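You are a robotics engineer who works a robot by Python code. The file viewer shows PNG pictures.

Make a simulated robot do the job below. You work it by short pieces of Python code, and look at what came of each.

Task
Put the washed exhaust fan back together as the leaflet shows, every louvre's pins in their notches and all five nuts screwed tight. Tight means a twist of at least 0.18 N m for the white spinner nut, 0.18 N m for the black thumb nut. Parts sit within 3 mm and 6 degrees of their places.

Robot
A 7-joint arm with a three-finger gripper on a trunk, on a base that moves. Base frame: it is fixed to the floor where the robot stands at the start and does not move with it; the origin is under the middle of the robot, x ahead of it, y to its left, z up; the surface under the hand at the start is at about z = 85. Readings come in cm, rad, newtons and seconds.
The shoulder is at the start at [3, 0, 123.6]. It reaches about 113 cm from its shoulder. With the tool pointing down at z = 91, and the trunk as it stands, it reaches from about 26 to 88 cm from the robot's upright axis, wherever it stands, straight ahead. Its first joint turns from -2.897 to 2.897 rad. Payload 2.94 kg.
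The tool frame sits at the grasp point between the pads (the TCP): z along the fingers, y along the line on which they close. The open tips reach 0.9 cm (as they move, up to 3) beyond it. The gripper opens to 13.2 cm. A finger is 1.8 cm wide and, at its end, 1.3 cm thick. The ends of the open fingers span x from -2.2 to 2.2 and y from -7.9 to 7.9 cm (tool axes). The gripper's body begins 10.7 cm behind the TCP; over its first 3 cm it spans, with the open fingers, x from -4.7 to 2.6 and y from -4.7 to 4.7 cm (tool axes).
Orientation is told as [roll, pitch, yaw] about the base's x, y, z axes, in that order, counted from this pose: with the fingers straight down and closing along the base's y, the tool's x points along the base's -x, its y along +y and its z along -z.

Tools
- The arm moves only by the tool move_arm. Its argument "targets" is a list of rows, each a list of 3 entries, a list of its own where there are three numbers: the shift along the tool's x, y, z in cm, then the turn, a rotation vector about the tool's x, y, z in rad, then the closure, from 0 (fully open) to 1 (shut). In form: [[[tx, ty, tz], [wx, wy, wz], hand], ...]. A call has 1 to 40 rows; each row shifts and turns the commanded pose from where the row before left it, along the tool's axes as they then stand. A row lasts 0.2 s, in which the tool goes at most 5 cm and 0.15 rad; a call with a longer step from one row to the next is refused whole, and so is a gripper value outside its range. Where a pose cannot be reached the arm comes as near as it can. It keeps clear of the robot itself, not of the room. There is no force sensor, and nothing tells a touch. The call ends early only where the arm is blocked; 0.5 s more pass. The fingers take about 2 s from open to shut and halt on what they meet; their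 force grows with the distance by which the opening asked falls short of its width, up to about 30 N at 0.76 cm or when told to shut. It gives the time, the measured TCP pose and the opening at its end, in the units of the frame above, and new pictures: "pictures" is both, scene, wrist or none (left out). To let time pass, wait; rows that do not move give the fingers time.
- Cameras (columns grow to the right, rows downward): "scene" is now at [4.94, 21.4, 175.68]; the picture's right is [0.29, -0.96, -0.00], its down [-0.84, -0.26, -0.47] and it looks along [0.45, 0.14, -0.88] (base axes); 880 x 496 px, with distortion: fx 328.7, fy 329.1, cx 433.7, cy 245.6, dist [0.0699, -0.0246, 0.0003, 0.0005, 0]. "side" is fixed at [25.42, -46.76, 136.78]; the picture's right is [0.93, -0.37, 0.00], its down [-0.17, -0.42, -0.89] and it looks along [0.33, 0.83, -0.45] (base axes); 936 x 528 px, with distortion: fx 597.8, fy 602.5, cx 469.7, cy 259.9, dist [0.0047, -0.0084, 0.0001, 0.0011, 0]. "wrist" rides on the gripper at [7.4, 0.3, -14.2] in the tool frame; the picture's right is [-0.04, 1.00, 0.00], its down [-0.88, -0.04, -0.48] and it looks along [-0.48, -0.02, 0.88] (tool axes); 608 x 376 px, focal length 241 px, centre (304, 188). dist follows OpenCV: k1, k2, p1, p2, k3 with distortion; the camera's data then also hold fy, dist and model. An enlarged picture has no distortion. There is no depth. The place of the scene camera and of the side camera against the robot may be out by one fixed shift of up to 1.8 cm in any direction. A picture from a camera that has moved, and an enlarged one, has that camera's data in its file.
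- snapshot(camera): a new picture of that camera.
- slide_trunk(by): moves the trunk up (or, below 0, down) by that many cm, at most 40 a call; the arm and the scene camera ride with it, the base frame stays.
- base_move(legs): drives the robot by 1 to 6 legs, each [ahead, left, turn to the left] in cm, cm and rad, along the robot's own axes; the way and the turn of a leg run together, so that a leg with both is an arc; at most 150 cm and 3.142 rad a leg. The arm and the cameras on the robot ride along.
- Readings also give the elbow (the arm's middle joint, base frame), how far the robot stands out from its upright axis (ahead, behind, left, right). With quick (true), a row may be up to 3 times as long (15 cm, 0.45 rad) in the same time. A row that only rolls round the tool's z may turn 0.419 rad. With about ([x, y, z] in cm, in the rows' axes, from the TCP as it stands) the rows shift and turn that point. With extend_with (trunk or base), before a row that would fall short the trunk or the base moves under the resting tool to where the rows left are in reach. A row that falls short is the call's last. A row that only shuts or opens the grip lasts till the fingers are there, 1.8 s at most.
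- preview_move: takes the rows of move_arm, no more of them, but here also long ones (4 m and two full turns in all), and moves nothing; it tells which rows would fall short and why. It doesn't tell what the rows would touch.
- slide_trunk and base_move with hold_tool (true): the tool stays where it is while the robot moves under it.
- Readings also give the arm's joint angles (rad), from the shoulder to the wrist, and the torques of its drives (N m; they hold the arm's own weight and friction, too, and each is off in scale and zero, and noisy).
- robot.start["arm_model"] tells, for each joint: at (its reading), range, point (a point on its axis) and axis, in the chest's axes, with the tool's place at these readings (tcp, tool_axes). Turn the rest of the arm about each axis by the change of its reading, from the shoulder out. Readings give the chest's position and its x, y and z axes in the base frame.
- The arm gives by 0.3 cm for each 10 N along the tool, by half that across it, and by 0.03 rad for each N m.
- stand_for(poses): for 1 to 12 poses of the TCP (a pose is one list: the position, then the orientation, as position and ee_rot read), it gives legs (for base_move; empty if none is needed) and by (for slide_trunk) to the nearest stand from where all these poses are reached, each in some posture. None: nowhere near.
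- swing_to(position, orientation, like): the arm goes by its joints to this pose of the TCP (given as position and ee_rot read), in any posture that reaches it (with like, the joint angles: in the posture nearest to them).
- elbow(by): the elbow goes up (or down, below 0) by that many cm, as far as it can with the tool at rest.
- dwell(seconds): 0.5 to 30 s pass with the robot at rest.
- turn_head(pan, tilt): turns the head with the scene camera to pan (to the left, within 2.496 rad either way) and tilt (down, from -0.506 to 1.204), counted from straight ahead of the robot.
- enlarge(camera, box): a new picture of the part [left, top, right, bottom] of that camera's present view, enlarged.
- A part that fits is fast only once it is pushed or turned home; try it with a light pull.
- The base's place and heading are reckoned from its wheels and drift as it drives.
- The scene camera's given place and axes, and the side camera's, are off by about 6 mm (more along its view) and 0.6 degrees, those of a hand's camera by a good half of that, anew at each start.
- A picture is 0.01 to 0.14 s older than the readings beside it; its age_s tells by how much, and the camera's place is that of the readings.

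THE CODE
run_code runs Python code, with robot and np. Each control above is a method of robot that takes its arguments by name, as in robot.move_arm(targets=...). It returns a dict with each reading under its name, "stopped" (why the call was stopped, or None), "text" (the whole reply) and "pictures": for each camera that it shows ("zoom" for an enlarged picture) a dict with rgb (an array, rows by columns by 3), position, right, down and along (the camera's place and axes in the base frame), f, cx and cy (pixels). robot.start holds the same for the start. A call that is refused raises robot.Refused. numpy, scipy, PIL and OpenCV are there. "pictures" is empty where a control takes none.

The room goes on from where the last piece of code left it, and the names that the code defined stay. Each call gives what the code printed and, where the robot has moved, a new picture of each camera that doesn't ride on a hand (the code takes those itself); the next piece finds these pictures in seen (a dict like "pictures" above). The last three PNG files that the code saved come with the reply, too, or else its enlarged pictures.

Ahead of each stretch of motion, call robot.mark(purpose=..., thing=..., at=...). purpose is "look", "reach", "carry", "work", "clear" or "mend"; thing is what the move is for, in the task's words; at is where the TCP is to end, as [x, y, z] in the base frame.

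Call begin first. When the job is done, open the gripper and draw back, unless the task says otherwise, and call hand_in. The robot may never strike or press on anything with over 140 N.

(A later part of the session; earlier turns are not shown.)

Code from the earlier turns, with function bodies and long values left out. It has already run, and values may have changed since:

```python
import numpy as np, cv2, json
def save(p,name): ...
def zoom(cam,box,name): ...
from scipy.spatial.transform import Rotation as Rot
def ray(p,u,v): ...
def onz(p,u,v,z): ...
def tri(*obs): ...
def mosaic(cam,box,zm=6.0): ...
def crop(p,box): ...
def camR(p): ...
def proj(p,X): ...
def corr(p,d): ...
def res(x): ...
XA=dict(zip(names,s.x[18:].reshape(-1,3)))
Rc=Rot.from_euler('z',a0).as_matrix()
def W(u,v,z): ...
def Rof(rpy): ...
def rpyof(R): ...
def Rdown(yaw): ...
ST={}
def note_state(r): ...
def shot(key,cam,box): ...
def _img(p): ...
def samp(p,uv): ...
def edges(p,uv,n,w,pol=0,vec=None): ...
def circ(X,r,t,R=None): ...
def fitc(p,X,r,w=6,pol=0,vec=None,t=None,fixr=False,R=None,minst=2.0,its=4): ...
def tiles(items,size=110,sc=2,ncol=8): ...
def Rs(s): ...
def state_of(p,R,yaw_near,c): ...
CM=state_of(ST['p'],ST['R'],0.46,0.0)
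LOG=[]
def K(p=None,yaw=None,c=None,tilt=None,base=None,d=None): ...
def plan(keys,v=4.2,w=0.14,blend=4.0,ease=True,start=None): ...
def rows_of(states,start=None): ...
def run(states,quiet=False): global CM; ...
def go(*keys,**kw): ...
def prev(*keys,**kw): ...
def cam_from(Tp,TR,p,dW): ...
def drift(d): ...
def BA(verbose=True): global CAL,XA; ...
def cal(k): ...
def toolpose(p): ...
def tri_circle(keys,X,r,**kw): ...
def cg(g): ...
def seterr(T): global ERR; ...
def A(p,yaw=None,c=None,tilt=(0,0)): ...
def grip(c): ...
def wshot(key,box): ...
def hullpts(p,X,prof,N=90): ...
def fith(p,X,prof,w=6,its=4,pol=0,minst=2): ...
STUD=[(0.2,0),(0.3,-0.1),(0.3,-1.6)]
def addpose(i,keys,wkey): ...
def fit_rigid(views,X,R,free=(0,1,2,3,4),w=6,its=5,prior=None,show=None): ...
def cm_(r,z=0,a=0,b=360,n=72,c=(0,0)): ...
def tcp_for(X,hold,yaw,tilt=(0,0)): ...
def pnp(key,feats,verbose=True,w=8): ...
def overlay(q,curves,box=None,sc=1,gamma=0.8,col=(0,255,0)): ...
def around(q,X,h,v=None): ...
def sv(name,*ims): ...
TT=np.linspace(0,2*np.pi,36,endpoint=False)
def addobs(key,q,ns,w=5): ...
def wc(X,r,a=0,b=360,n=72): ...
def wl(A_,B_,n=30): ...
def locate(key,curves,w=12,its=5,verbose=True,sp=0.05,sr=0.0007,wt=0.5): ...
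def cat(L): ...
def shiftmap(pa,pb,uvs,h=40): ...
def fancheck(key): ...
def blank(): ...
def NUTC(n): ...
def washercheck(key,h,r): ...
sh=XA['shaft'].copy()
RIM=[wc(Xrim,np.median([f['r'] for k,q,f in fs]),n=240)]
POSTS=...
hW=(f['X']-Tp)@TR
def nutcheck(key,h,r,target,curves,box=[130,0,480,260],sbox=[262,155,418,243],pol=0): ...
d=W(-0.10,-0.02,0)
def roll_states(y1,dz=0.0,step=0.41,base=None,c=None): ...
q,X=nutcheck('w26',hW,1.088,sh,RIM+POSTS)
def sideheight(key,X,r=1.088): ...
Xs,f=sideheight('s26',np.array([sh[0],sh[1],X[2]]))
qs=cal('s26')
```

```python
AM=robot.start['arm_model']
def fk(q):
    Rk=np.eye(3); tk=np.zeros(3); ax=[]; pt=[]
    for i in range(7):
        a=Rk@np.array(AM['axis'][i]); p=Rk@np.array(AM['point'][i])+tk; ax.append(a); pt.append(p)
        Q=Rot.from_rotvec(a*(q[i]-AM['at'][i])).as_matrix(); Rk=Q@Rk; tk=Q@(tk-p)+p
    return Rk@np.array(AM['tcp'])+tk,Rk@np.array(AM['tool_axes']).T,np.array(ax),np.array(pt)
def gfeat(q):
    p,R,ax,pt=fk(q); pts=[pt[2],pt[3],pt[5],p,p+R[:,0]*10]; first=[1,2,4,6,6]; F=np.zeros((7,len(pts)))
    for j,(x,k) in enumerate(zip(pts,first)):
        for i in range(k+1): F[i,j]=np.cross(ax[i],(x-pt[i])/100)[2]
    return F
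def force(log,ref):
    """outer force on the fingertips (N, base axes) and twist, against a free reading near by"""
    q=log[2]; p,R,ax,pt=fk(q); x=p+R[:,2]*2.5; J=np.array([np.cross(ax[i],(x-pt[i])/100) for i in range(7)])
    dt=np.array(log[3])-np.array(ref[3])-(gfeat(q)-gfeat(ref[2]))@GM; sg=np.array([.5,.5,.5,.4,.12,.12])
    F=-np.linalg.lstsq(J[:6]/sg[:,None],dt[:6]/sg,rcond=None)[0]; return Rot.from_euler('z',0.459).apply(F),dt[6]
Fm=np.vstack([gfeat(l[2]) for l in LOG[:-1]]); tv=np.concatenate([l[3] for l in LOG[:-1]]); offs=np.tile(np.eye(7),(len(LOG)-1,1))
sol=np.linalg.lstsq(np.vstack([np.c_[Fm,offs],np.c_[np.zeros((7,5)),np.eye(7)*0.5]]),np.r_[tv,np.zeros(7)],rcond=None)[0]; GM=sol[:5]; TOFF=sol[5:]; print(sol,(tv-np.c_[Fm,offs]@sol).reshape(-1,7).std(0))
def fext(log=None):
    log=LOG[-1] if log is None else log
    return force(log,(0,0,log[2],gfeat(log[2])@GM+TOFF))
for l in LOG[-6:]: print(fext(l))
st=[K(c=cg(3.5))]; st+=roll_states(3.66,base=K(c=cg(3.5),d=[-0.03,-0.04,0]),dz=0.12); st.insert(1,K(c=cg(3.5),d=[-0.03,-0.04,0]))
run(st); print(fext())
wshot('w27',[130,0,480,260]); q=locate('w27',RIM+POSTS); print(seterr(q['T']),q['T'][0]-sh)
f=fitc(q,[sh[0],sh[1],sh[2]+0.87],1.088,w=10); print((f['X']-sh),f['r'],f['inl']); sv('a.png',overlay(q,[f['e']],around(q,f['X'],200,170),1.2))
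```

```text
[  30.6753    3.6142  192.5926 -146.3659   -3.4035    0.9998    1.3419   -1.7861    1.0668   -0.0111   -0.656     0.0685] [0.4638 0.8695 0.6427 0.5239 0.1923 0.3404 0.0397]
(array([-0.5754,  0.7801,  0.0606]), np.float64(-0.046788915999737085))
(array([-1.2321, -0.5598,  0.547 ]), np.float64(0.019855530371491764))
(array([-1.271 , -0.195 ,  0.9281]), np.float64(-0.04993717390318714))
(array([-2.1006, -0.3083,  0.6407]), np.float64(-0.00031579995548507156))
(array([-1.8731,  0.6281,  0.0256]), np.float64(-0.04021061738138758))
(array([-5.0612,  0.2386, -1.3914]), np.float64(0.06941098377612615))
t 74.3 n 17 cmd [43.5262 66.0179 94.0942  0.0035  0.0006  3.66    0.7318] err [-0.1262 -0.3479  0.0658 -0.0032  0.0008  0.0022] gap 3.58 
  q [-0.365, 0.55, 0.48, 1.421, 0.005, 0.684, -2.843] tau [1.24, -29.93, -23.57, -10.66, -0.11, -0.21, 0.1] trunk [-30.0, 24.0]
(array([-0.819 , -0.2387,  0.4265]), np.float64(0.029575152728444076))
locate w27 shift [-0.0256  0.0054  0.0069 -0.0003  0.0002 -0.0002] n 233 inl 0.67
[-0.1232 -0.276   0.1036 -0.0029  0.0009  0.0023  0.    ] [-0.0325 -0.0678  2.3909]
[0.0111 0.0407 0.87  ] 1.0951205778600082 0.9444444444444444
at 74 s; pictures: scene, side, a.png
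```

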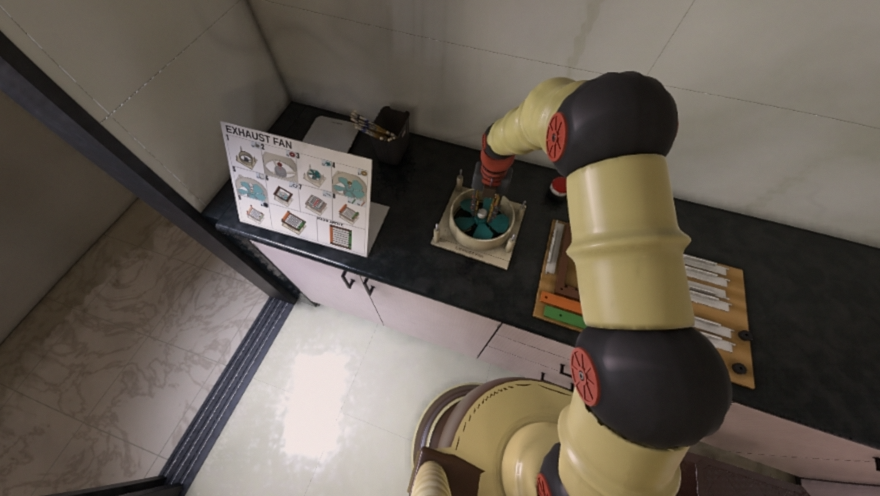

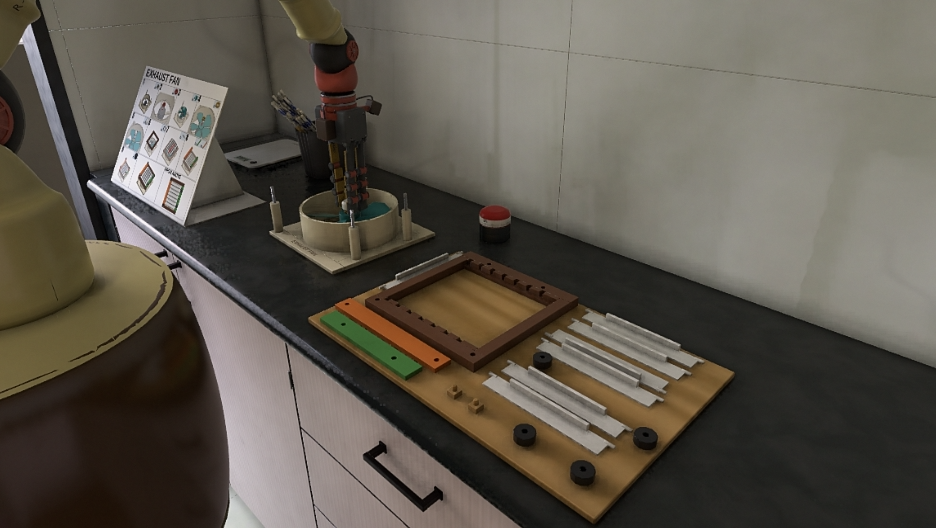

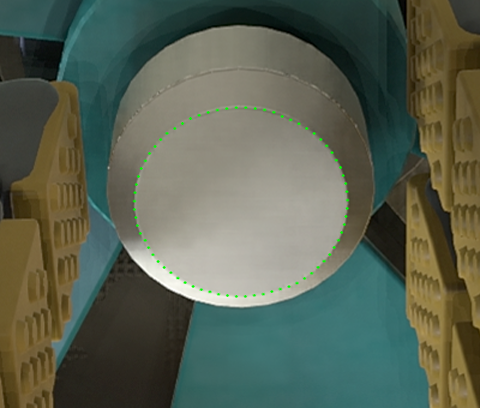

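```python
k=K(c=cg(2.3),d=[0,0,0]); run([k]); print(fext())
run(roll_states(-2.05,dz=0.22)); print(fext())
def spincheck(key):
    shot('s'+key,'side',[262,155,418,243]); Xs,f=sideheight('s'+key,np.array([sh[0],sh[1],ST['p'][2]-1.55])); print('top over tip',Xs-sh,f['inl'])
    qs=cal('s'+key); sv('a.png',overlay(qs,[f['e'][::2],circ([sh[0],sh[1],90.68],1.1,TT)],around(qs,Xs-[0,0,1.2],90,75),4))
spincheck('28')
```

```text
t 75.3 n 1 cmd [43.5262 66.0179 94.0942  0.0035  0.0006  3.66    0.8227] err [-0.1062 -0.3179 -0.1542  0.0006 -0.0017  0.0032] gap 2.69 
  q [-0.365, 0.567, 0.443, 1.449, 0.005, 0.67, -2.841] tau [1.69, -31.3, -25.31, -11.86, -0.51, -0.21, 0.05] trunk [-30.0, 24.0]
(array([-2.6273,  0.1782, -2.2352]), np.float64(-0.021029214906532284))
t 78.6 n 15 cmd [43.526  66.0186 93.8742  0.0035  0.0006 -2.05    0.8227] err [-0.086  -0.2586 -0.0442 -0.0048  0.0012 -0.003 ] gap 2.69 
  q [-0.365, 0.56, 0.469, 1.426, 0.003, 0.681, 2.875] tau [1.74, -29.96, -25.02, -12.04, -0.43, -0.56, 0.08] trunk [-30.0, 24.0]
(array([-2.5366, -0.5171,  0.0078]), np.float64(0.011872483973577694))
top over tip [-0.1076  0.0167  0.6233] 0.6805555555555556
at 79 s; pictures: scene, side, a.png
```

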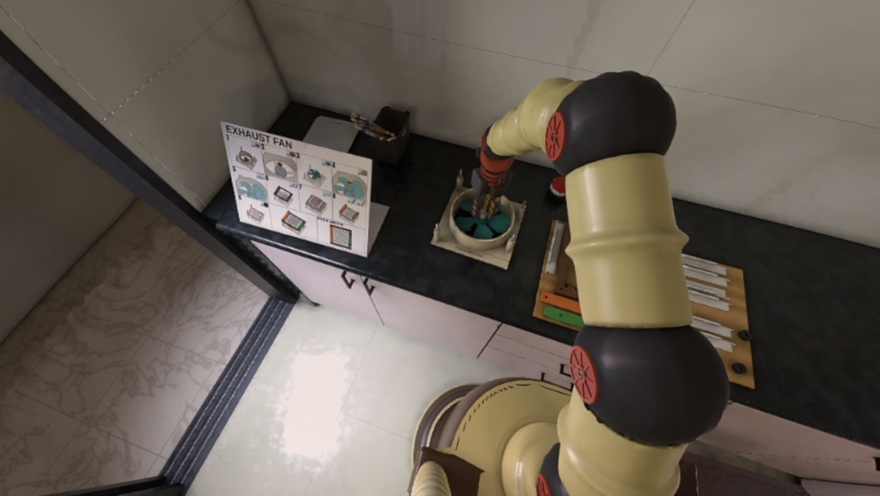

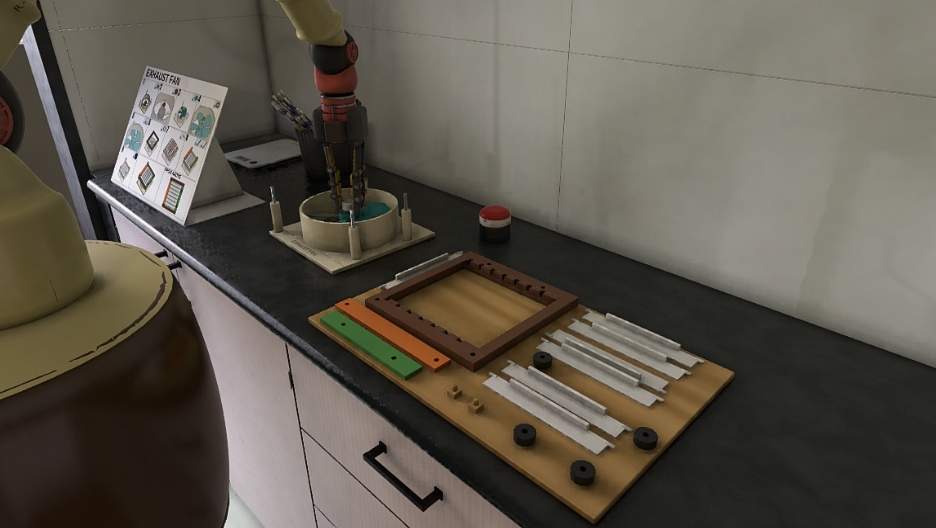

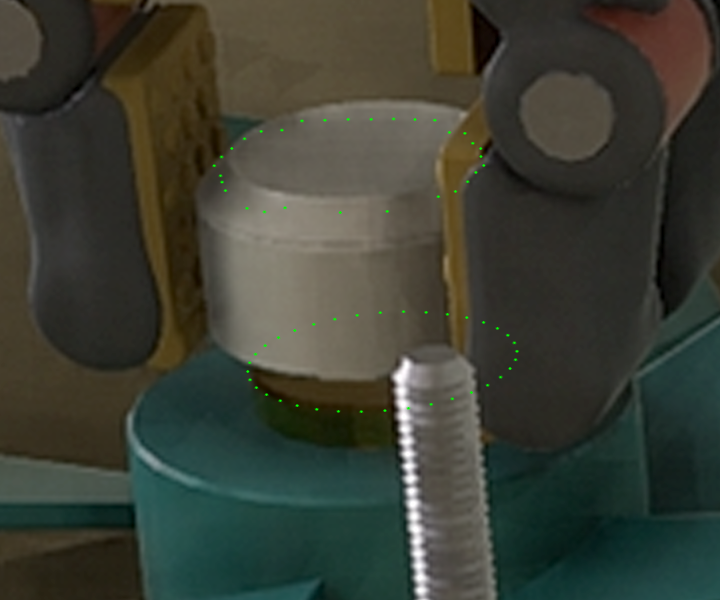

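```python
def zscan(q,axis,circles,zs,t=np.linspace(0,2*np.pi,72,endpoint=False)):
    sc=[]
    for z in zs:
        tot=0
        for r_,dz in circles:
            X=np.array([axis[0],axis[1],z+dz]); uv=proj(q,circ(X,r_,t)); tg=proj(q,circ(X,r_,t+1e-3))-uv; n=np.stack([tg[:,1],-tg[:,0]],-1); n/=np.linalg.norm(n,axis=1)[:,None]
            v=samp(q,uv[:,None,:]+np.array([-0.7,0.7])[None,:,None]*n[:,None,:]); tot+=np.sqrt(np.linalg.norm(v[:,1]-v[:,0],axis=1)).mean()
        sc.append(tot)
    return zs[int(np.argmax(sc))],np.array(sc)
def spinz(key):
    qs=cal(key); z,_=zscan(qs,sh,[(1.09,0),(1.4,-0.4),(1.4,-1.58)],sh[2]+np.arange(0.2,1.8,0.005)); return z-sh[2]
print([(k,round(spinz(k),3)) for k in ('s26','s28')])
def stroke(y0,y1,gopen,gshut,dz,dback=(0,0,0)):
    b=K(c=cg(gopen)); st=[b]+roll_states(y0,base=b)
    st+=[K(base=st[-1],c=cg(gshut))]; st+=roll_states(y1,dz=dz,base=st[-1]); r=run(st); print(fext()); return r
stroke(3.66,-2.05,3.4,2.3,0.11)
shot('s29','side',[262,155,418,243]); print(spinz('s29'))
qs=cal('s29'); z=sh[2]+spinz('s29'); sv('a.png',overlay(qs,[circ([sh[0],sh[1],z],1.09,TT)],around(qs,sh,90,75),3))
```

```text
[('s26', np.float64(0.875)), ('s28', np.float64(0.765))]
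t 86.7 n 32 cmd [43.526  66.019  93.7642  0.0035  0.0006 -2.05    0.8227] err [-0.006  -0.309  -0.0042 -0.0014 -0.0029 -0.007 ] gap 2.65 
  q [-0.365, 0.559, 0.475, 1.426, 0.002, 0.672, 2.88] tau [2.13, -28.21, -21.93, -9.13, -0.26, 0.33, -0.01] trunk [-30.0, 24.0]
(array([-0.5015,  1.3304,  2.1307]), np.float64(-0.07757900324348316))
0.6500000000000057
at 87 s; pictures: scene, side, a.png
```

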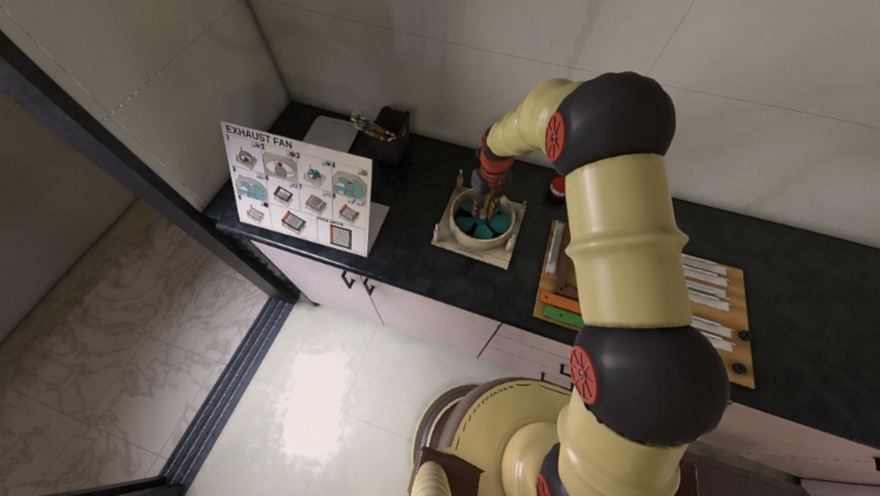

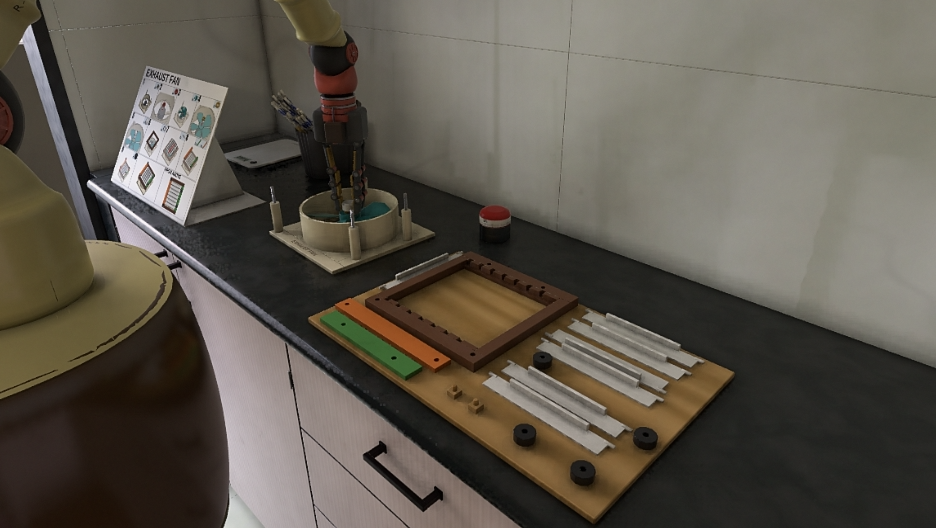

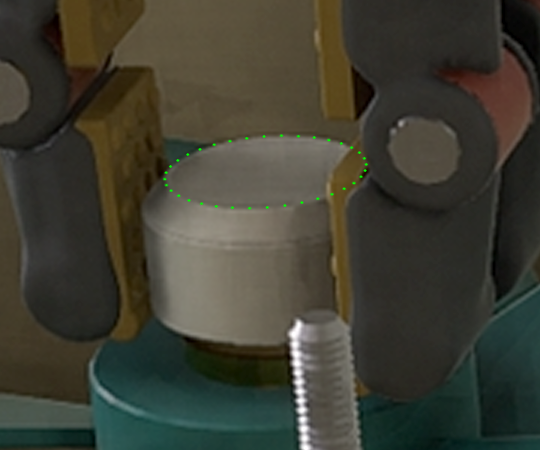

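```python
stroke(3.66,-2.05,3.4,2.3,0.09)
shot('s30','side',[262,155,418,243]); print(spinz('s30'))
qs=cal('s30'); z=sh[2]+spinz('s30'); sv('a.png',overlay(qs,[circ([sh[0],sh[1],z],1.09,TT)],around(qs,sh,90,75),3))
```

```text
t 94.7 n 32 cmd [43.5259 66.0194 93.6742  0.0035  0.0006 -2.05    0.8227] err [-0.2459 -0.1594  0.0758 -0.0021  0.0043 -0.001 ] gap 2.68 
  q [-0.365, 0.555, 0.492, 1.407, 0.009, 0.682, 2.869] tau [2.11, -31.97, -25.63, -11.87, -0.34, -0.43, 0.04] trunk [-30.0, 24.0]
(array([-1.7545, -0.2048, -2.5085]), np.float64(-0.029368619826613825))
0.5450000000000017
at 95 s; pictures: scene, side, a.png
```

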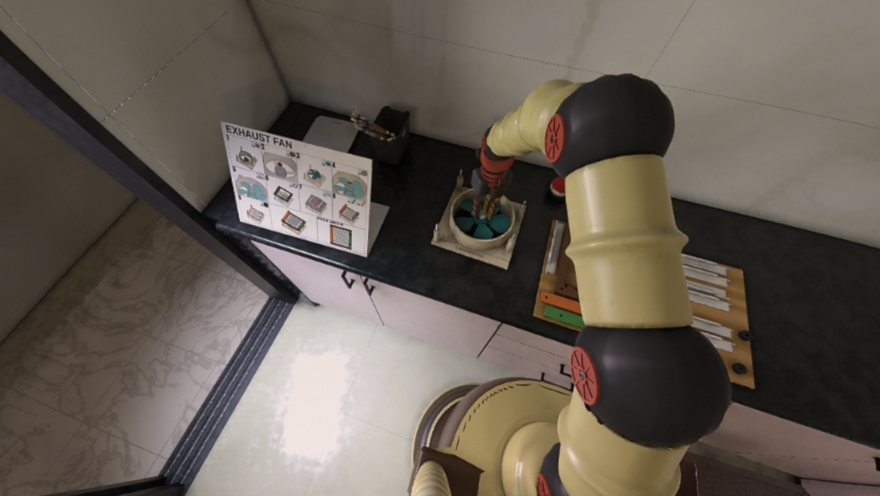

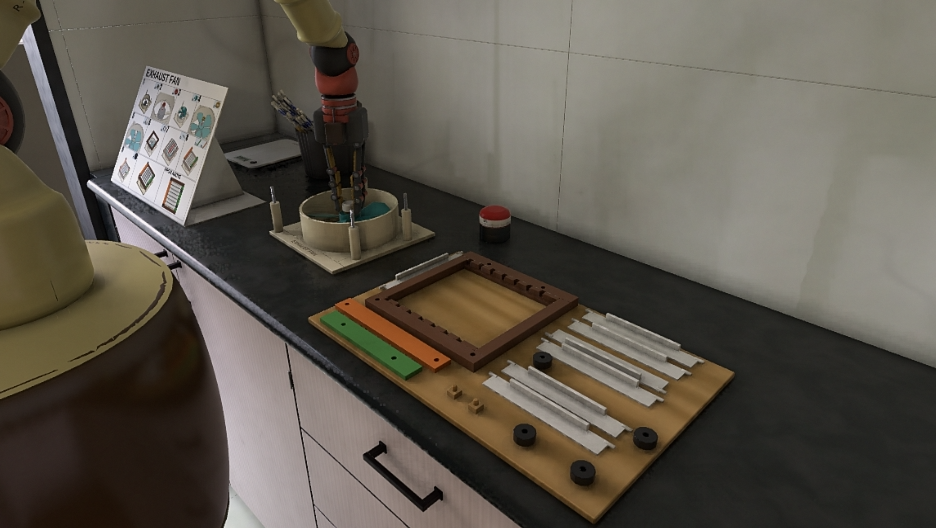

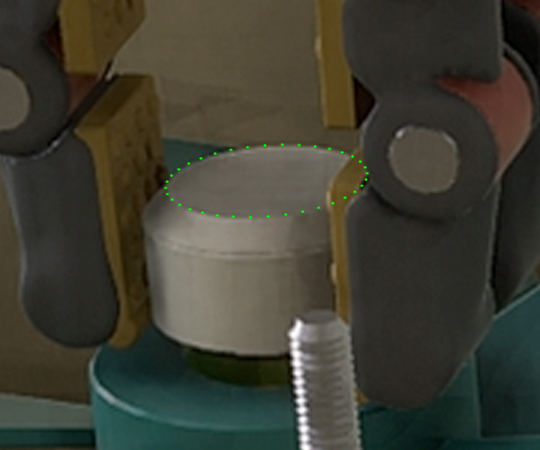

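```python
b=K(c=cg(3.4)); st=[b]+roll_states(3.66,base=b); st+=[K(base=st[-1],c=cg(2.3))]; st+=roll_states(2.0,dz=0.03,base=st[-1]); run(st); print(fext())
while CM[5]>-1.2 and fext()[1]<0.12:
    run(roll_states(CM[5]-0.8,dz=0.015)); print(fext())
shot('s31','side',[262,155,418,243]); print(spinz('s31'))
qs=cal('s31'); z=sh[2]+spinz('s31'); sv('a.png',overlay(qs,[circ([sh[0],sh[1],z],1.09,TT)]+[XA[n] for n in ('sFL','sBL','sBR','sFR')],None,1))
```

```text
t 101.5 n 22 cmd [43.5259 66.0195 93.6442  0.0035  0.0006  2.      0.8227] err [-0.1559 -0.0295 -0.0042  0.0021 -0.0057 -0.002 ] gap 2.68 
  q [-0.367, 0.571, 0.454, 1.442, 0.003, 0.661, -1.173] tau [1.93, -28.7, -21.44, -8.45, -0.57, 0.8, 0.12] trunk [-30.0, 24.0]
(array([0.0341, 4.3757, 0.5757]), np.float64(0.046270827080941795))
t 102.3 n 2 cmd [43.5259 66.0195 93.6292  0.0035  0.0006  1.2     0.8227] err [-0.0459 -0.1195 -0.0592  0.001  -0.0056 -0.002 ] gap 2.75 
  q [-0.367, 0.567, 0.457, 1.438, -0.002, 0.663, -0.372] tau [1.58, -29.1, -22.12, -8.22, -0.04, 1.25, 0.09] trunk [-30.0, 24.0]
(array([ 2.7225,  4.2034, -1.3769]), np.float64(0.018487174649549326))
t 103.2 n 2 cmd [43.5259 66.0196 93.6142  0.0035  0.0006  0.4     0.8227] err [ 0.0841 -0.1996  0.0358 -0.0021 -0.0065  0.002 ] gap 2.75 
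  q [-0.367, 0.567, 0.459, 1.435, -0.002, 0.668, 0.426] tau [0.32, -28.43, -22.02, -8.31, 0.33, 1.3, 0.04] trunk [-30.0, 24.0]
(array([ 4.9465,  2.8224, -0.9355]), np.float64(-0.02666806931613678))
t 103.9 n 2 cmd [43.5259 66.0196 93.5992  0.0035  0.0006 -0.4     0.8227] err [ 0.0141 -0.4296  0.0008 -0.0004 -0.0008 -0.    ] gap 2.75 
  q [-0.367, 0.569, 0.463, 1.431, 0.002, 0.67, 1.223] tau [-1.11, -27.95, -22.1, -9.32, 0.71, 0.27, 0.11] trunk [-30.0, 24.0]
(array([ 4.5369, -1.6721,  2.0191]), np.float64(0.045604031876796236))
t 104.8 n 2 cmd [43.5259 66.0197 93.5842  0.0035  0.0006 -1.2     0.8227] err [-0.1759 -0.1997 -0.0542 -0.0002  0.0018 -0.007 ] gap 2.75 
  q [-0.365, 0.569, 0.466, 1.428, 0.007, 0.674, 2.023] tau [-0.16, -28.41, -22.87, -10.49, 0.2, -0.55, 0.03] trunk [-30.0, 24.0]
(array([ 0.954 , -2.5233,  3.0915]), np.float64(-0.036503495142144474))
0.4350000000000023
at 105 s; pictures: scene, side, a.png
```

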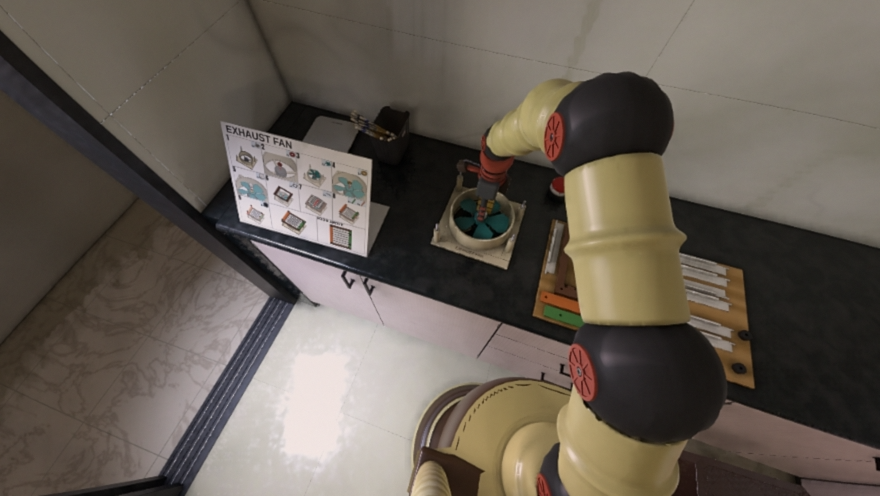

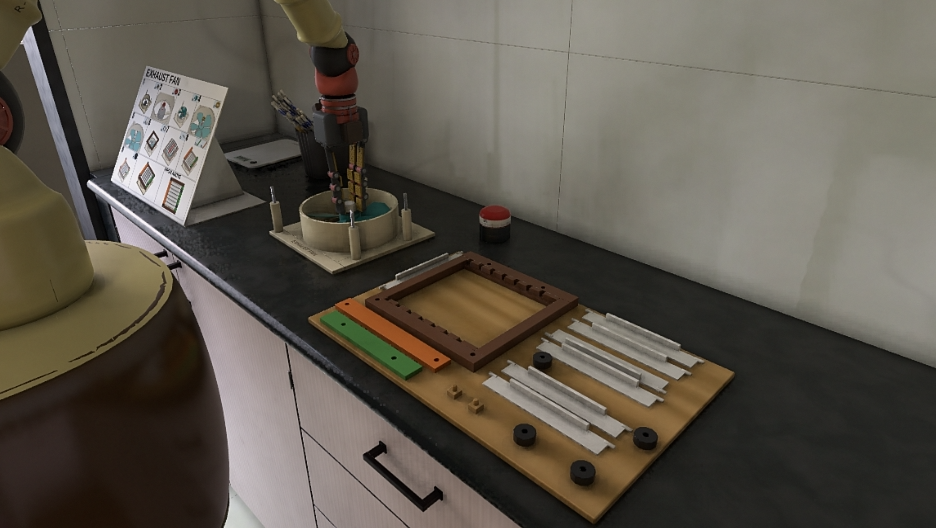

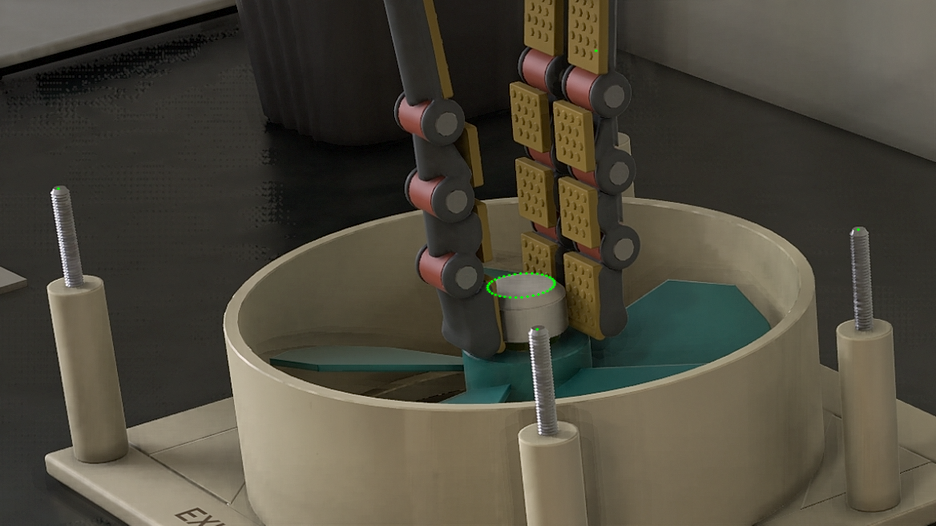

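```python
for k in ('s22','s24','s31'):
    qs=cal(k); print(k,'hub',zscan(qs,sh,[(2.08,0)],sh[2]+np.arange(-1.9,-1.3,0.005))[0]-sh[2],'washer',zscan(qs,sh,[(1.09,0),(1.1,-0.38)],sh[2]+np.arange(-1.5,-0.9,0.005))[0]-sh[2])
run(roll_states(-2.05,dz=0.01)); print(fext())
shot('s32','side',[262,155,418,243]); print(spinz('s32'))
wshot('w32',[255,110,357,225]); q=cal('w32')
qs=cal('s32'); z=sh[2]+spinz('s32'); sv('a.png',overlay(qs,[circ([sh[0],sh[1],z],1.09,TT)],around(qs,sh,90,75),3),overlay(q,[],around(q,[sh[0],sh[1],z],200,200),1.1))
```

```text
s22 hub -1.5100000000000051 washer -1.1650000000000063
s24 hub -1.5100000000000051 washer -1.1700000000000017
s31 hub -1.4650000000000034 washer -1.1800000000000068
t 105.8 n 3 cmd [43.5259 66.0197 93.5742  0.0035  0.0006 -2.05    0.8227] err [-0.2059 -0.3097 -0.0242  0.0009 -0.0007 -0.007 ] gap 2.75 
  q [-0.365, 0.565, 0.469, 1.428, 0.007, 0.668, 2.875] tau [1.25, -28.45, -23.03, -10.96, -0.22, -0.49, 0.04] trunk [-30.0, 24.0]
(array([-1.9945, -1.685 ,  2.9921]), np.float64(-0.02841723573113284))
0.42499999999999716
at 106 s; pictures: scene, side, a.png
```

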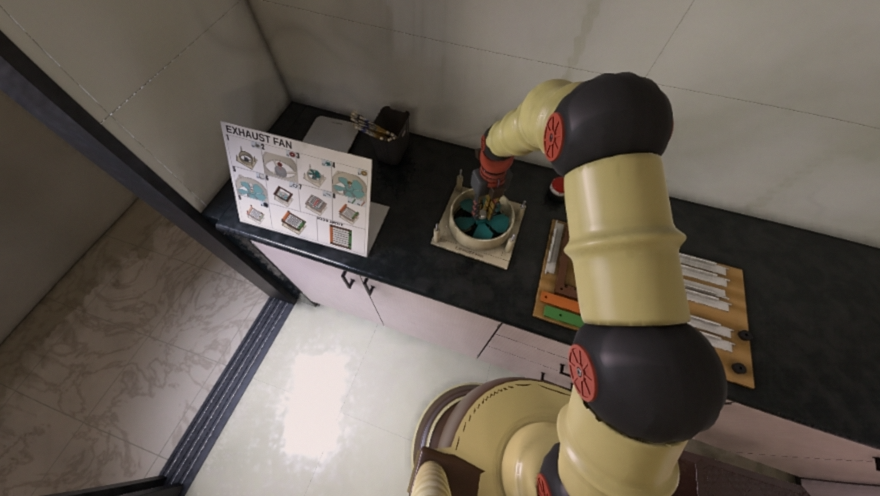

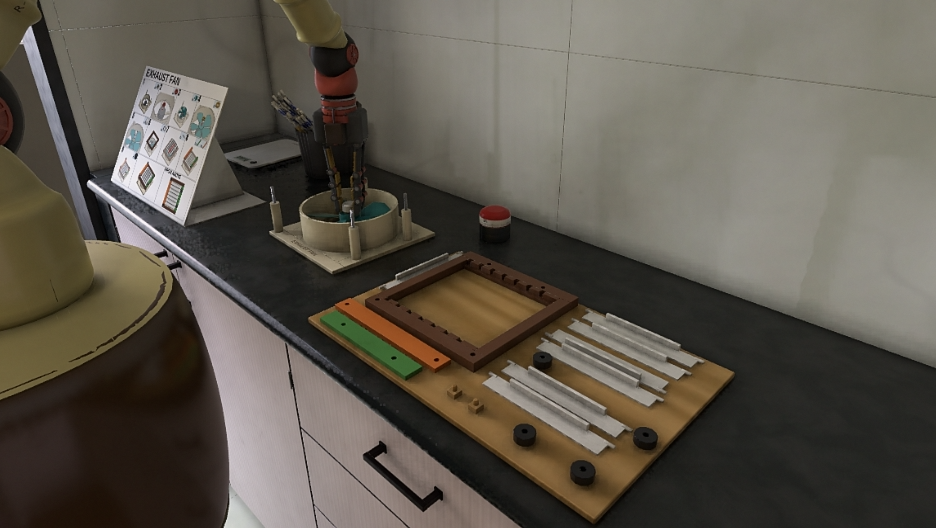

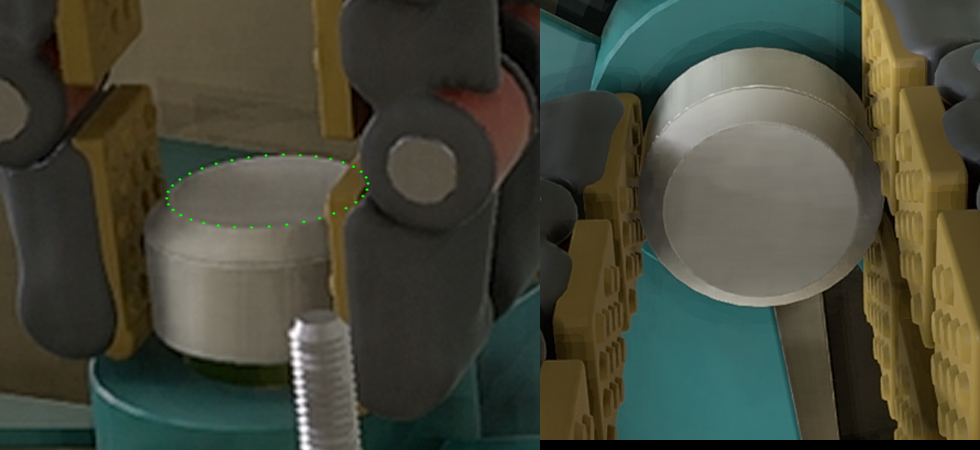

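```python
b=K(c=cg(3.4)); st=[b]+roll_states(2.0,base=b); st+=[K(base=st[-1],c=cg(2.2))]; st+=roll_states(1.2,dz=0.0,base=st[-1]); run(st); print(fext())
while CM[5]>-1.0 and fext()[1]<0.12:
    run(roll_states(CM[5]-0.8,dz=0.0)); print(fext())
shot('s33','side',[262,155,418,243]); print(spinz('s33'))
qs=cal('s33'); z=sh[2]+spinz('s33'); sv('a.png',overlay(qs,[circ([sh[0],sh[1],z],1.09,TT)]+[XA[n] for n in ('sFL','sBL','sBR','sFR')],None,1))
```

```text
t 110.8 n 15 cmd [43.5259 66.0197 93.5742  0.0035  0.0006  1.2     0.8303] err [-0.0659 -0.2397 -0.1242  0.0006 -0.0065  0.006 ] gap 2.69 
  q [-0.367, 0.572, 0.457, 1.436, 0.0, 0.663, -0.377] tau [-0.17, -28.98, -22.78, -9.74, 0.17, 0.61, 0.13] trunk [-30.0, 24.0]
(array([ 2.7662,  1.3984, -0.483 ]), np.float64(0.05923284443778433))
t 111.8 n 2 cmd [43.5259 66.0197 93.5742  0.0035  0.0006  0.4     0.8303] err [-0.1659 -0.3197 -0.1642 -0.0038 -0.0051 -0.001 ] gap 2.69 
  q [-0.367, 0.569, 0.463, 1.436, -0.002, 0.665, 0.429] tau [2.59, -31.2, -25.11, -11.91, -0.28, -0.68, 0.11] trunk [-30.0, 24.0]
(array([-1.7189,  0.7039, -1.4499]), np.float64(0.04278209424407363))
t 112.7 n 2 cmd [43.5259 66.0197 93.5742  0.0035  0.0006 -0.4     0.8303] err [-0.1759 -0.2997 -0.1142 -0.0022 -0.0001 -0.005 ] gap 2.69 
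  q [-0.365, 0.571, 0.463, 1.429, 0.005, 0.674, 1.225] tau [4.05, -31.12, -24.57, -11.18, -0.81, 0.07, 0.15] trunk [-30.0, 24.0]
(array([-1.5359,  3.7386, -2.6942]), np.float64(0.08453910697043684))
t 113.5 n 2 cmd [43.5259 66.0197 93.5742  0.0035  0.0006 -1.2     0.8303] err [ 0.0341 -0.3297 -0.1942 -0.0033  0.0016 -0.001 ] gap 2.69 
  q [-0.365, 0.567, 0.468, 1.429, 0.003, 0.668, 2.023] tau [0.67, -30.83, -24.37, -10.74, 0.04, 0.5, 0.16] trunk [-30.0, 24.0]
(array([ 1.9419,  0.406 , -3.0005]), np.float64(0.0954113903496089))
0.35999999999999943
at 113 s; pictures: scene, side, a.png
```

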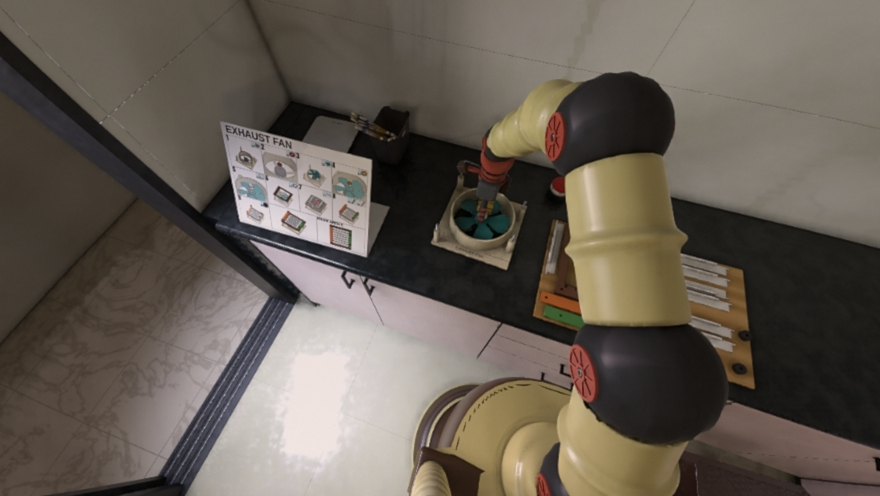

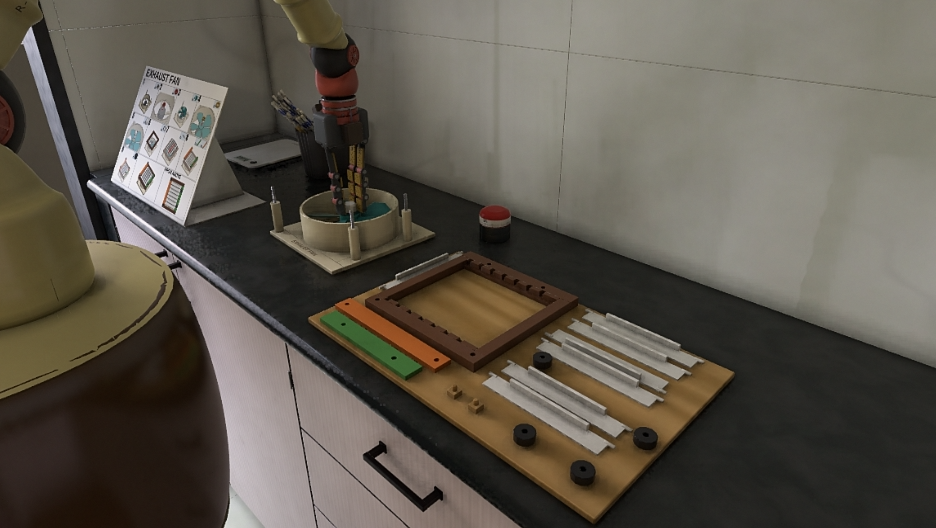

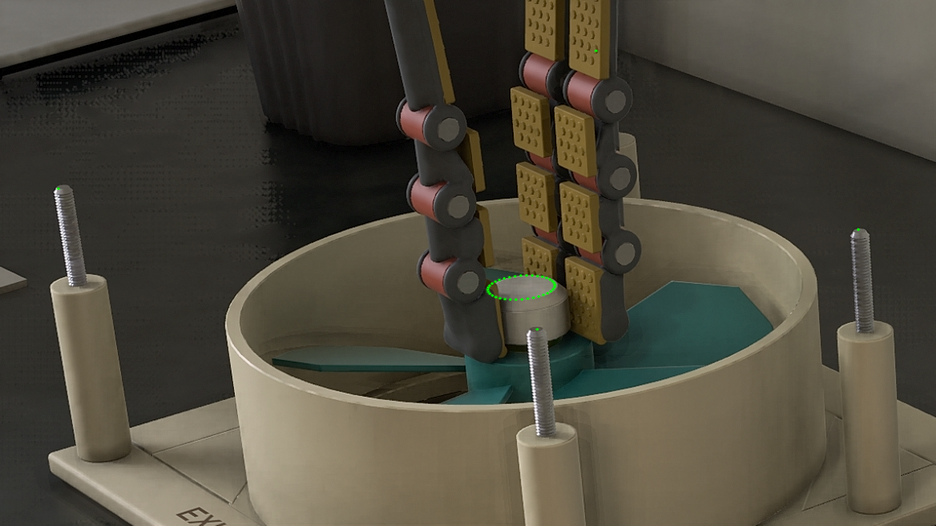

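```python
run(roll_states(-1.62)); print(fext())
if fext()[1]<0.26: run(roll_states(-2.05)); print(fext())
def housing_side(key,ns=('sFL','sBR','sFR','sBL')):
    qs=cal(key); out={}
    for n in ns:
        f=fith(qs,XA[n],STUD,w=7); out[n]=(f['uv']+[0,0.8]-proj(qs,XA[n])).round(1).tolist()+[round(f['inl'],2)]
    return out
shot('s34','side',[262,155,418,243]); print(spinz('s34'),housing_side('s34'),housing_side('s33'),housing_side('s31'))
qs=cal('s34'); z=sh[2]+spinz('s34'); sv('a.png',overlay(qs,[circ([sh[0],sh[1],z],1.09,TT)],around(qs,sh,90,75),4))
```

```text
t 114.7 n 2 cmd [43.5259 66.0197 93.5742  0.0035  0.0006 -1.62    0.8303] err [ 0.0441 -0.3797 -0.1842  0.0024 -0.0029  0.001 ] gap 2.66 
  q [-0.363, 0.565, 0.471, 1.429, 0.002, 0.667, 2.442] tau [-0.09, -32.99, -27.64, -13.7, 0.0, -0.76, 0.14] trunk [-30.0, 24.0]
(array([-1.1328, -3.0999, -4.5152]), np.float64(0.07423961235668657))
t 116.0 n 2 cmd [43.5259 66.0197 93.5742  0.0035  0.0006 -2.05    0.8303] err [-0.0159 -0.0597 -0.0942  0.0041  0.0011  0.003 ] gap 2.71 
  q [-0.363, 0.564, 0.471, 1.426, 0.012, 0.667, 2.861] tau [-1.07, -32.92, -25.51, -10.84, 0.22, 0.83, 0.19] trunk [-30.0, 24.0]
(array([ 3.3687, -0.5866, -6.3023]), np.float64(0.12080360542494595))
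0.375 {'sFL': [4.7, -1.4, np.float64(1.0)], 'sBR': [1.3, 2.4, np.float64(1.0)], 'sFR': [-1.7, 4.4, np.float64(0.98)], 'sBL': [-6.3, -7.2, np.float64(0.64)]} {'sFL': [4.3, -1.1, np.float64(1.0)], 'sBR': [1.5, 1.9, np.float64(1.0)], 'sFR': [-1.0, 0.8, np.float64(1.0)], 'sBL': [-5.0, -0.4, np.float64(0.93)]} {'sFL': [1.0, -0.3, np.float64(1.0)], 'sBR': [0.8, -0.2, np.float64(1.0)], 'sFR': [0.9, -0.6, np.float64(1.0)], 'sBL': [1.9, -0.8, np.float64(0.85)]}
at 116 s; pictures: scene, side, a.png
```

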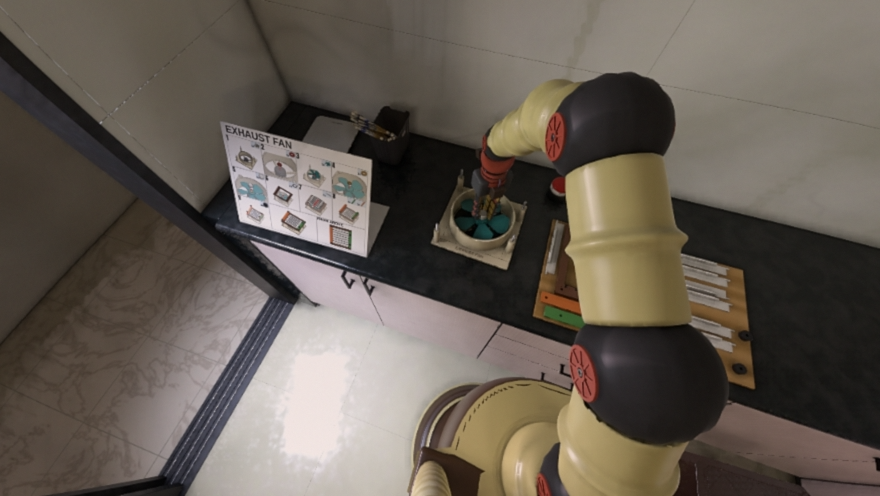

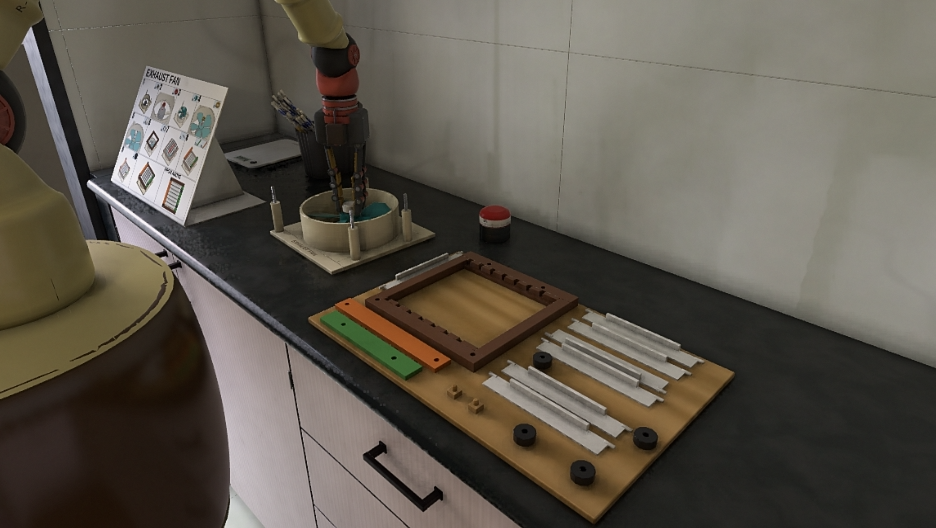

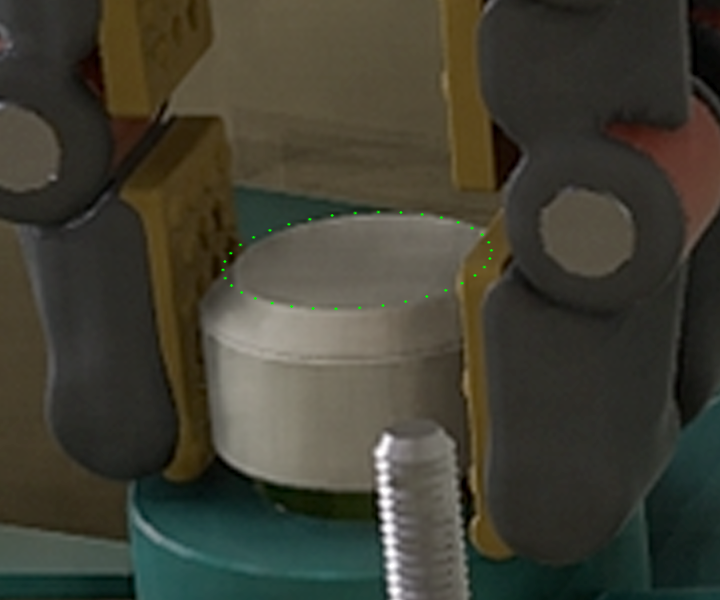

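```python
H0=np.array([sh[0],sh[1],0.0])
def rel(curves): return np.vstack([c[0] for c in curves])-H0,np.vstack([c[1] for c in curves])
def vline(X,r,z0,z1,q,n=20):
    d=np.asarray(X)[:2]-q['position'][:2]; d/=np.linalg.norm(d); s=np.array([-d[1],d[0],0])*r
    return [wl([X[0]+k*s[0],X[1]+k*s[1],z0],[X[0]+k*s[0],X[1]+k*s[1],z1],n) for k in (-1,1)]
STUDS0={n:XA[n].copy() for n in ('sFL','sBL','sBR','sFR')}; RIM0=RIM; POSTS0=POSTS
def housing_curves(q,rim=True):
    c=(RIM0 if rim else [])+POSTS0[:4]
    for n,X in STUDS0.items(): c=c+vline(X,0.9,88,91.8,q)
    return c
def nut_vs_housing(key,z0):
    qs=cal(key); X,R,st,_=fit_rigid([(qs,*rel(housing_curves(qs)),1,0)],H0,np.eye(3),free=(0,1,5),w=7)
    M,T=cat([cm_(1.09,0,n=90)]); Xn,_,st2,dat=fit_rigid([(qs,M,T,1,0)],[X[0],X[1],sh[2]+z0],np.eye(3),free=(2,),w=2.5)
    return (X-H0)@Rc,round(Rot.from_matrix(R).as_rotvec()[2],4),round(Xn[2]-sh[2],4),st,st2
for k,z in [('s26',.875),('s28',.765),('s29',.65),('s30',.545),('s31',.435),('s32',.425),('s33',.37),('s34',.37)]: print(k,*nut_vs_housing(k,z))
wshot('w34',[255,110,357,225])
def topface(key,z,r=1.45,N=300):
    q=cal(key); Tp,TR=q['T']; f=fitc(q,[sh[0],sh[1],sh[2]+z],1.09,w=14); g=np.linspace(-r,r,N); xx,yy=np.meshgrid(g,-g)
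    uv=proj(q,f['X']+np.stack([xx,yy,0*xx],-1)); im=samp(q,uv).mean(-1); hp=im-cv2.GaussianBlur(im,(0,0),8); return np.repeat(np.clip(128+cv2.GaussianBlur(hp,(0,0),1)*25,0,255).astype(np.uint8)[...,None],3,2)
sv('a.png',topface('w26',.875),topface('w27',.875),topface('w32',.425),topface('w34',.37))
```

```text
s26 [ 0.0267 -0.0116  0.    ] -0.0006 0.8718 [(473, 0.25)] [(90, 0.28)]
s28 [ 0.0246 -0.0153  0.    ] -0.0007 0.7545 [(472, 0.25)] [(90, 0.23)]
s29 [ 0.0251 -0.0145  0.    ] -0.0006 0.6393 [(472, 0.25)] [(90, 0.17)]
s30 [ 0.0265 -0.0116  0.    ] -0.0005 0.5275 [(466, 0.22)] [(90, 0.23)]
s31 [ 0.0246 -0.0168  0.    ] -0.0009 0.4274 [(492, 0.27)] [(90, 0.2)]
s32 [ 0.0248 -0.0149  0.    ] -0.0006 0.4128 [(482, 0.25)] [(90, 0.2)]
s33 [ 0.0279 -0.1214  0.    ] -0.0102 0.3919 [(495, 0.26)] [(90, 0.15)]
s34 [ 0.0238 -0.1351  0.    ] -0.0131 0.3932 [(477, 0.25)] [(90, 0.22)]
at 116 s; pictures: a.png
```

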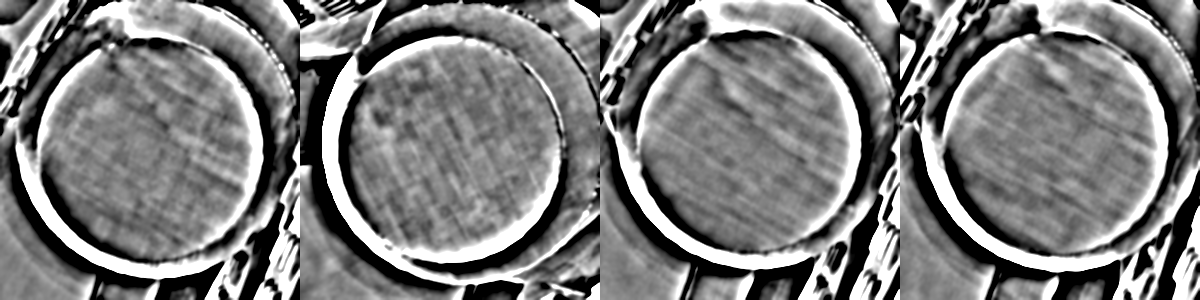

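```python
b=K(c=cg(3.4)); b2=K(base=b,d=W(0,-0.1,0.05)); st=[b,b2]+roll_states(-1.3,base=b2); run(st); print(fext()); free_ref=LOG[-1]
run([K(c=1.0)]); print(fext())
run([K(d=[0,0,-0.3])]); print(fext())
for dy in (0.06,0.1,0.15):
    run(roll_states(CM[5]-dy)); print(fext())
shot('s35','side',[262,155,418,243]); print(*nut_vs_housing('s35',0.39)); blank()
```

```text
t 118.6 n 4 cmd [43.5656 65.928  93.6242  0.0035  0.0006 -1.3     0.7394] err [-0.0256 -0.338   0.0358 -0.0045 -0.0009 -0.002 ] gap 3.41 
  q [-0.365, 0.56, 0.475, 1.426, 0.002, 0.674, 2.124] tau [1.13, -30.12, -24.12, -10.92, -0.11, -0.27, 0.05] trunk [-30.0, 24.0]
(array([-0.1678, -0.593 , -0.2073]), np.float64(-0.015614564633104303))
t 119.5 n 1 cmd [43.5656 65.928  93.6242  0.0035  0.0006 -1.3     1.    ] err [-0.1056 -0.168   0.0258 -0.0045 -0.0009 -0.002 ] gap 2.61 
  q [-0.365, 0.578, 0.442, 1.447, 0.0, 0.67, 2.128] tau [0.41, -29.66, -23.28, -9.87, 0.0, 0.67, -0.03] trunk [-30.0, 24.0]
(array([ 2.5656,  1.3022, -1.5483]), np.float64(-0.09597356633075738))
t 119.9 n 1 cmd [43.5656 65.928  93.3242  0.0035  0.0006 -1.3     1.    ] err [-0.1056 -0.168   0.3258 -0.0045 -0.0009 -0.002 ] gap 2.61 
  q [-0.365, 0.579, 0.442, 1.443, 0.002, 0.672, 2.126] tau [1.06, -26.17, -20.61, -8.55, -0.34, 0.23, 0.0] trunk [-30.0, 24.0]
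(array([0.4542, 1.1172, 5.1891]), np.float64(-0.06590794619957302))
t 120.6 n 1 cmd [43.5656 65.928  93.3242  0.0035  0.0006 -1.36    1.    ] err [-0.1156 -0.118   0.3158 -0.0021 -0.0023  0.009 ] gap 2.68 
  q [-0.365, 0.581, 0.442, 1.442, 0.002, 0.668, 2.176] tau [1.82, -26.35, -21.32, -10.11, -0.06, -0.5, 0.32] trunk [-30.0, 24.0]
(array([-1.3303, -1.3941,  6.2214]), np.float64(0.25483401196287936))
t 121.1 n 1 cmd [43.5656 65.928  93.3242  0.0035  0.0006 -1.46    1.    ] err [-0.0256 -0.068   0.2258  0.0012 -0.0061  0.014 ] gap 2.68 
  q [-0.367, 0.578, 0.443, 1.443, 0.0, 0.663, 2.271] tau [2.44, -26.8, -20.68, -8.85, -0.03, 0.01, 0.39] trunk [-30.0, 24.0]
(array([-0.9063, -0.2652,  5.3942]), np.float64(0.3264118015224251))
t 121.6 n 1 cmd [43.5656 65.928  93.3242  0.0035  0.0006 -1.61    1.    ] err [ 0.0144 -0.078   0.2158  0.0003 -0.0057  0.017 ] gap 2.68 
  q [-0.367, 0.578, 0.443, 1.443, 0.0, 0.665, 2.421] tau [1.74, -26.38, -20.19, -8.38, 0.26, 0.17, 0.5] trunk [-30.0, 24.0]
(array([ 0.5451, -0.6553,  5.7714]), np.float64(0.43531813453150137))
[ 0.004  -0.1322  0.    ] -0.0131 0.3908 [(486, 0.25)] [(90, 0.13)]
at 122 s; pictures: scene, side, a.png
```

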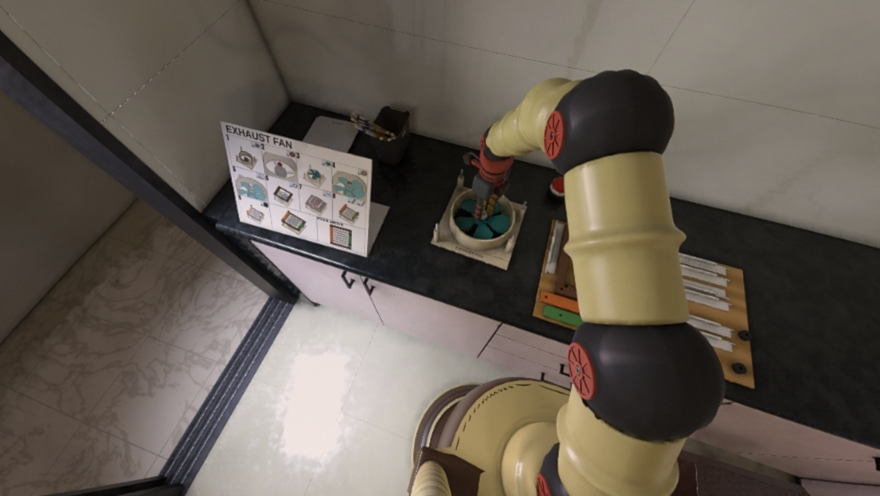

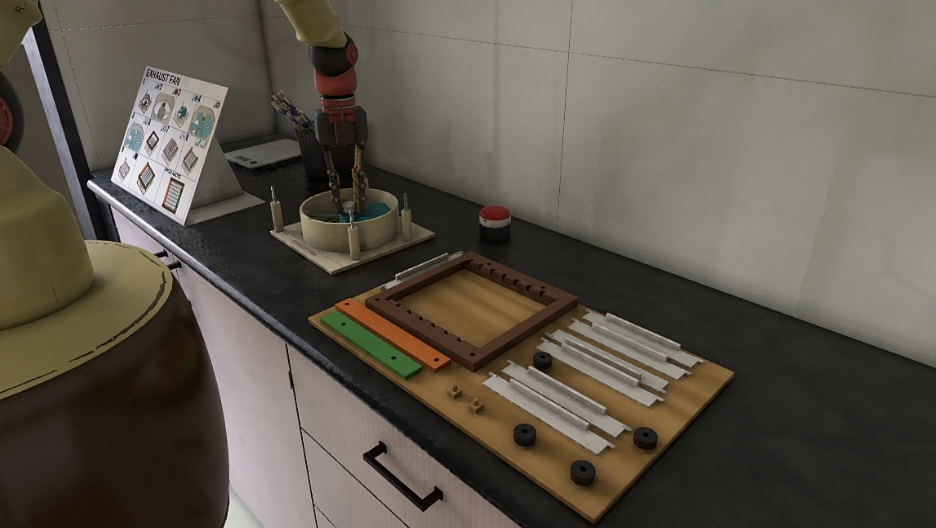

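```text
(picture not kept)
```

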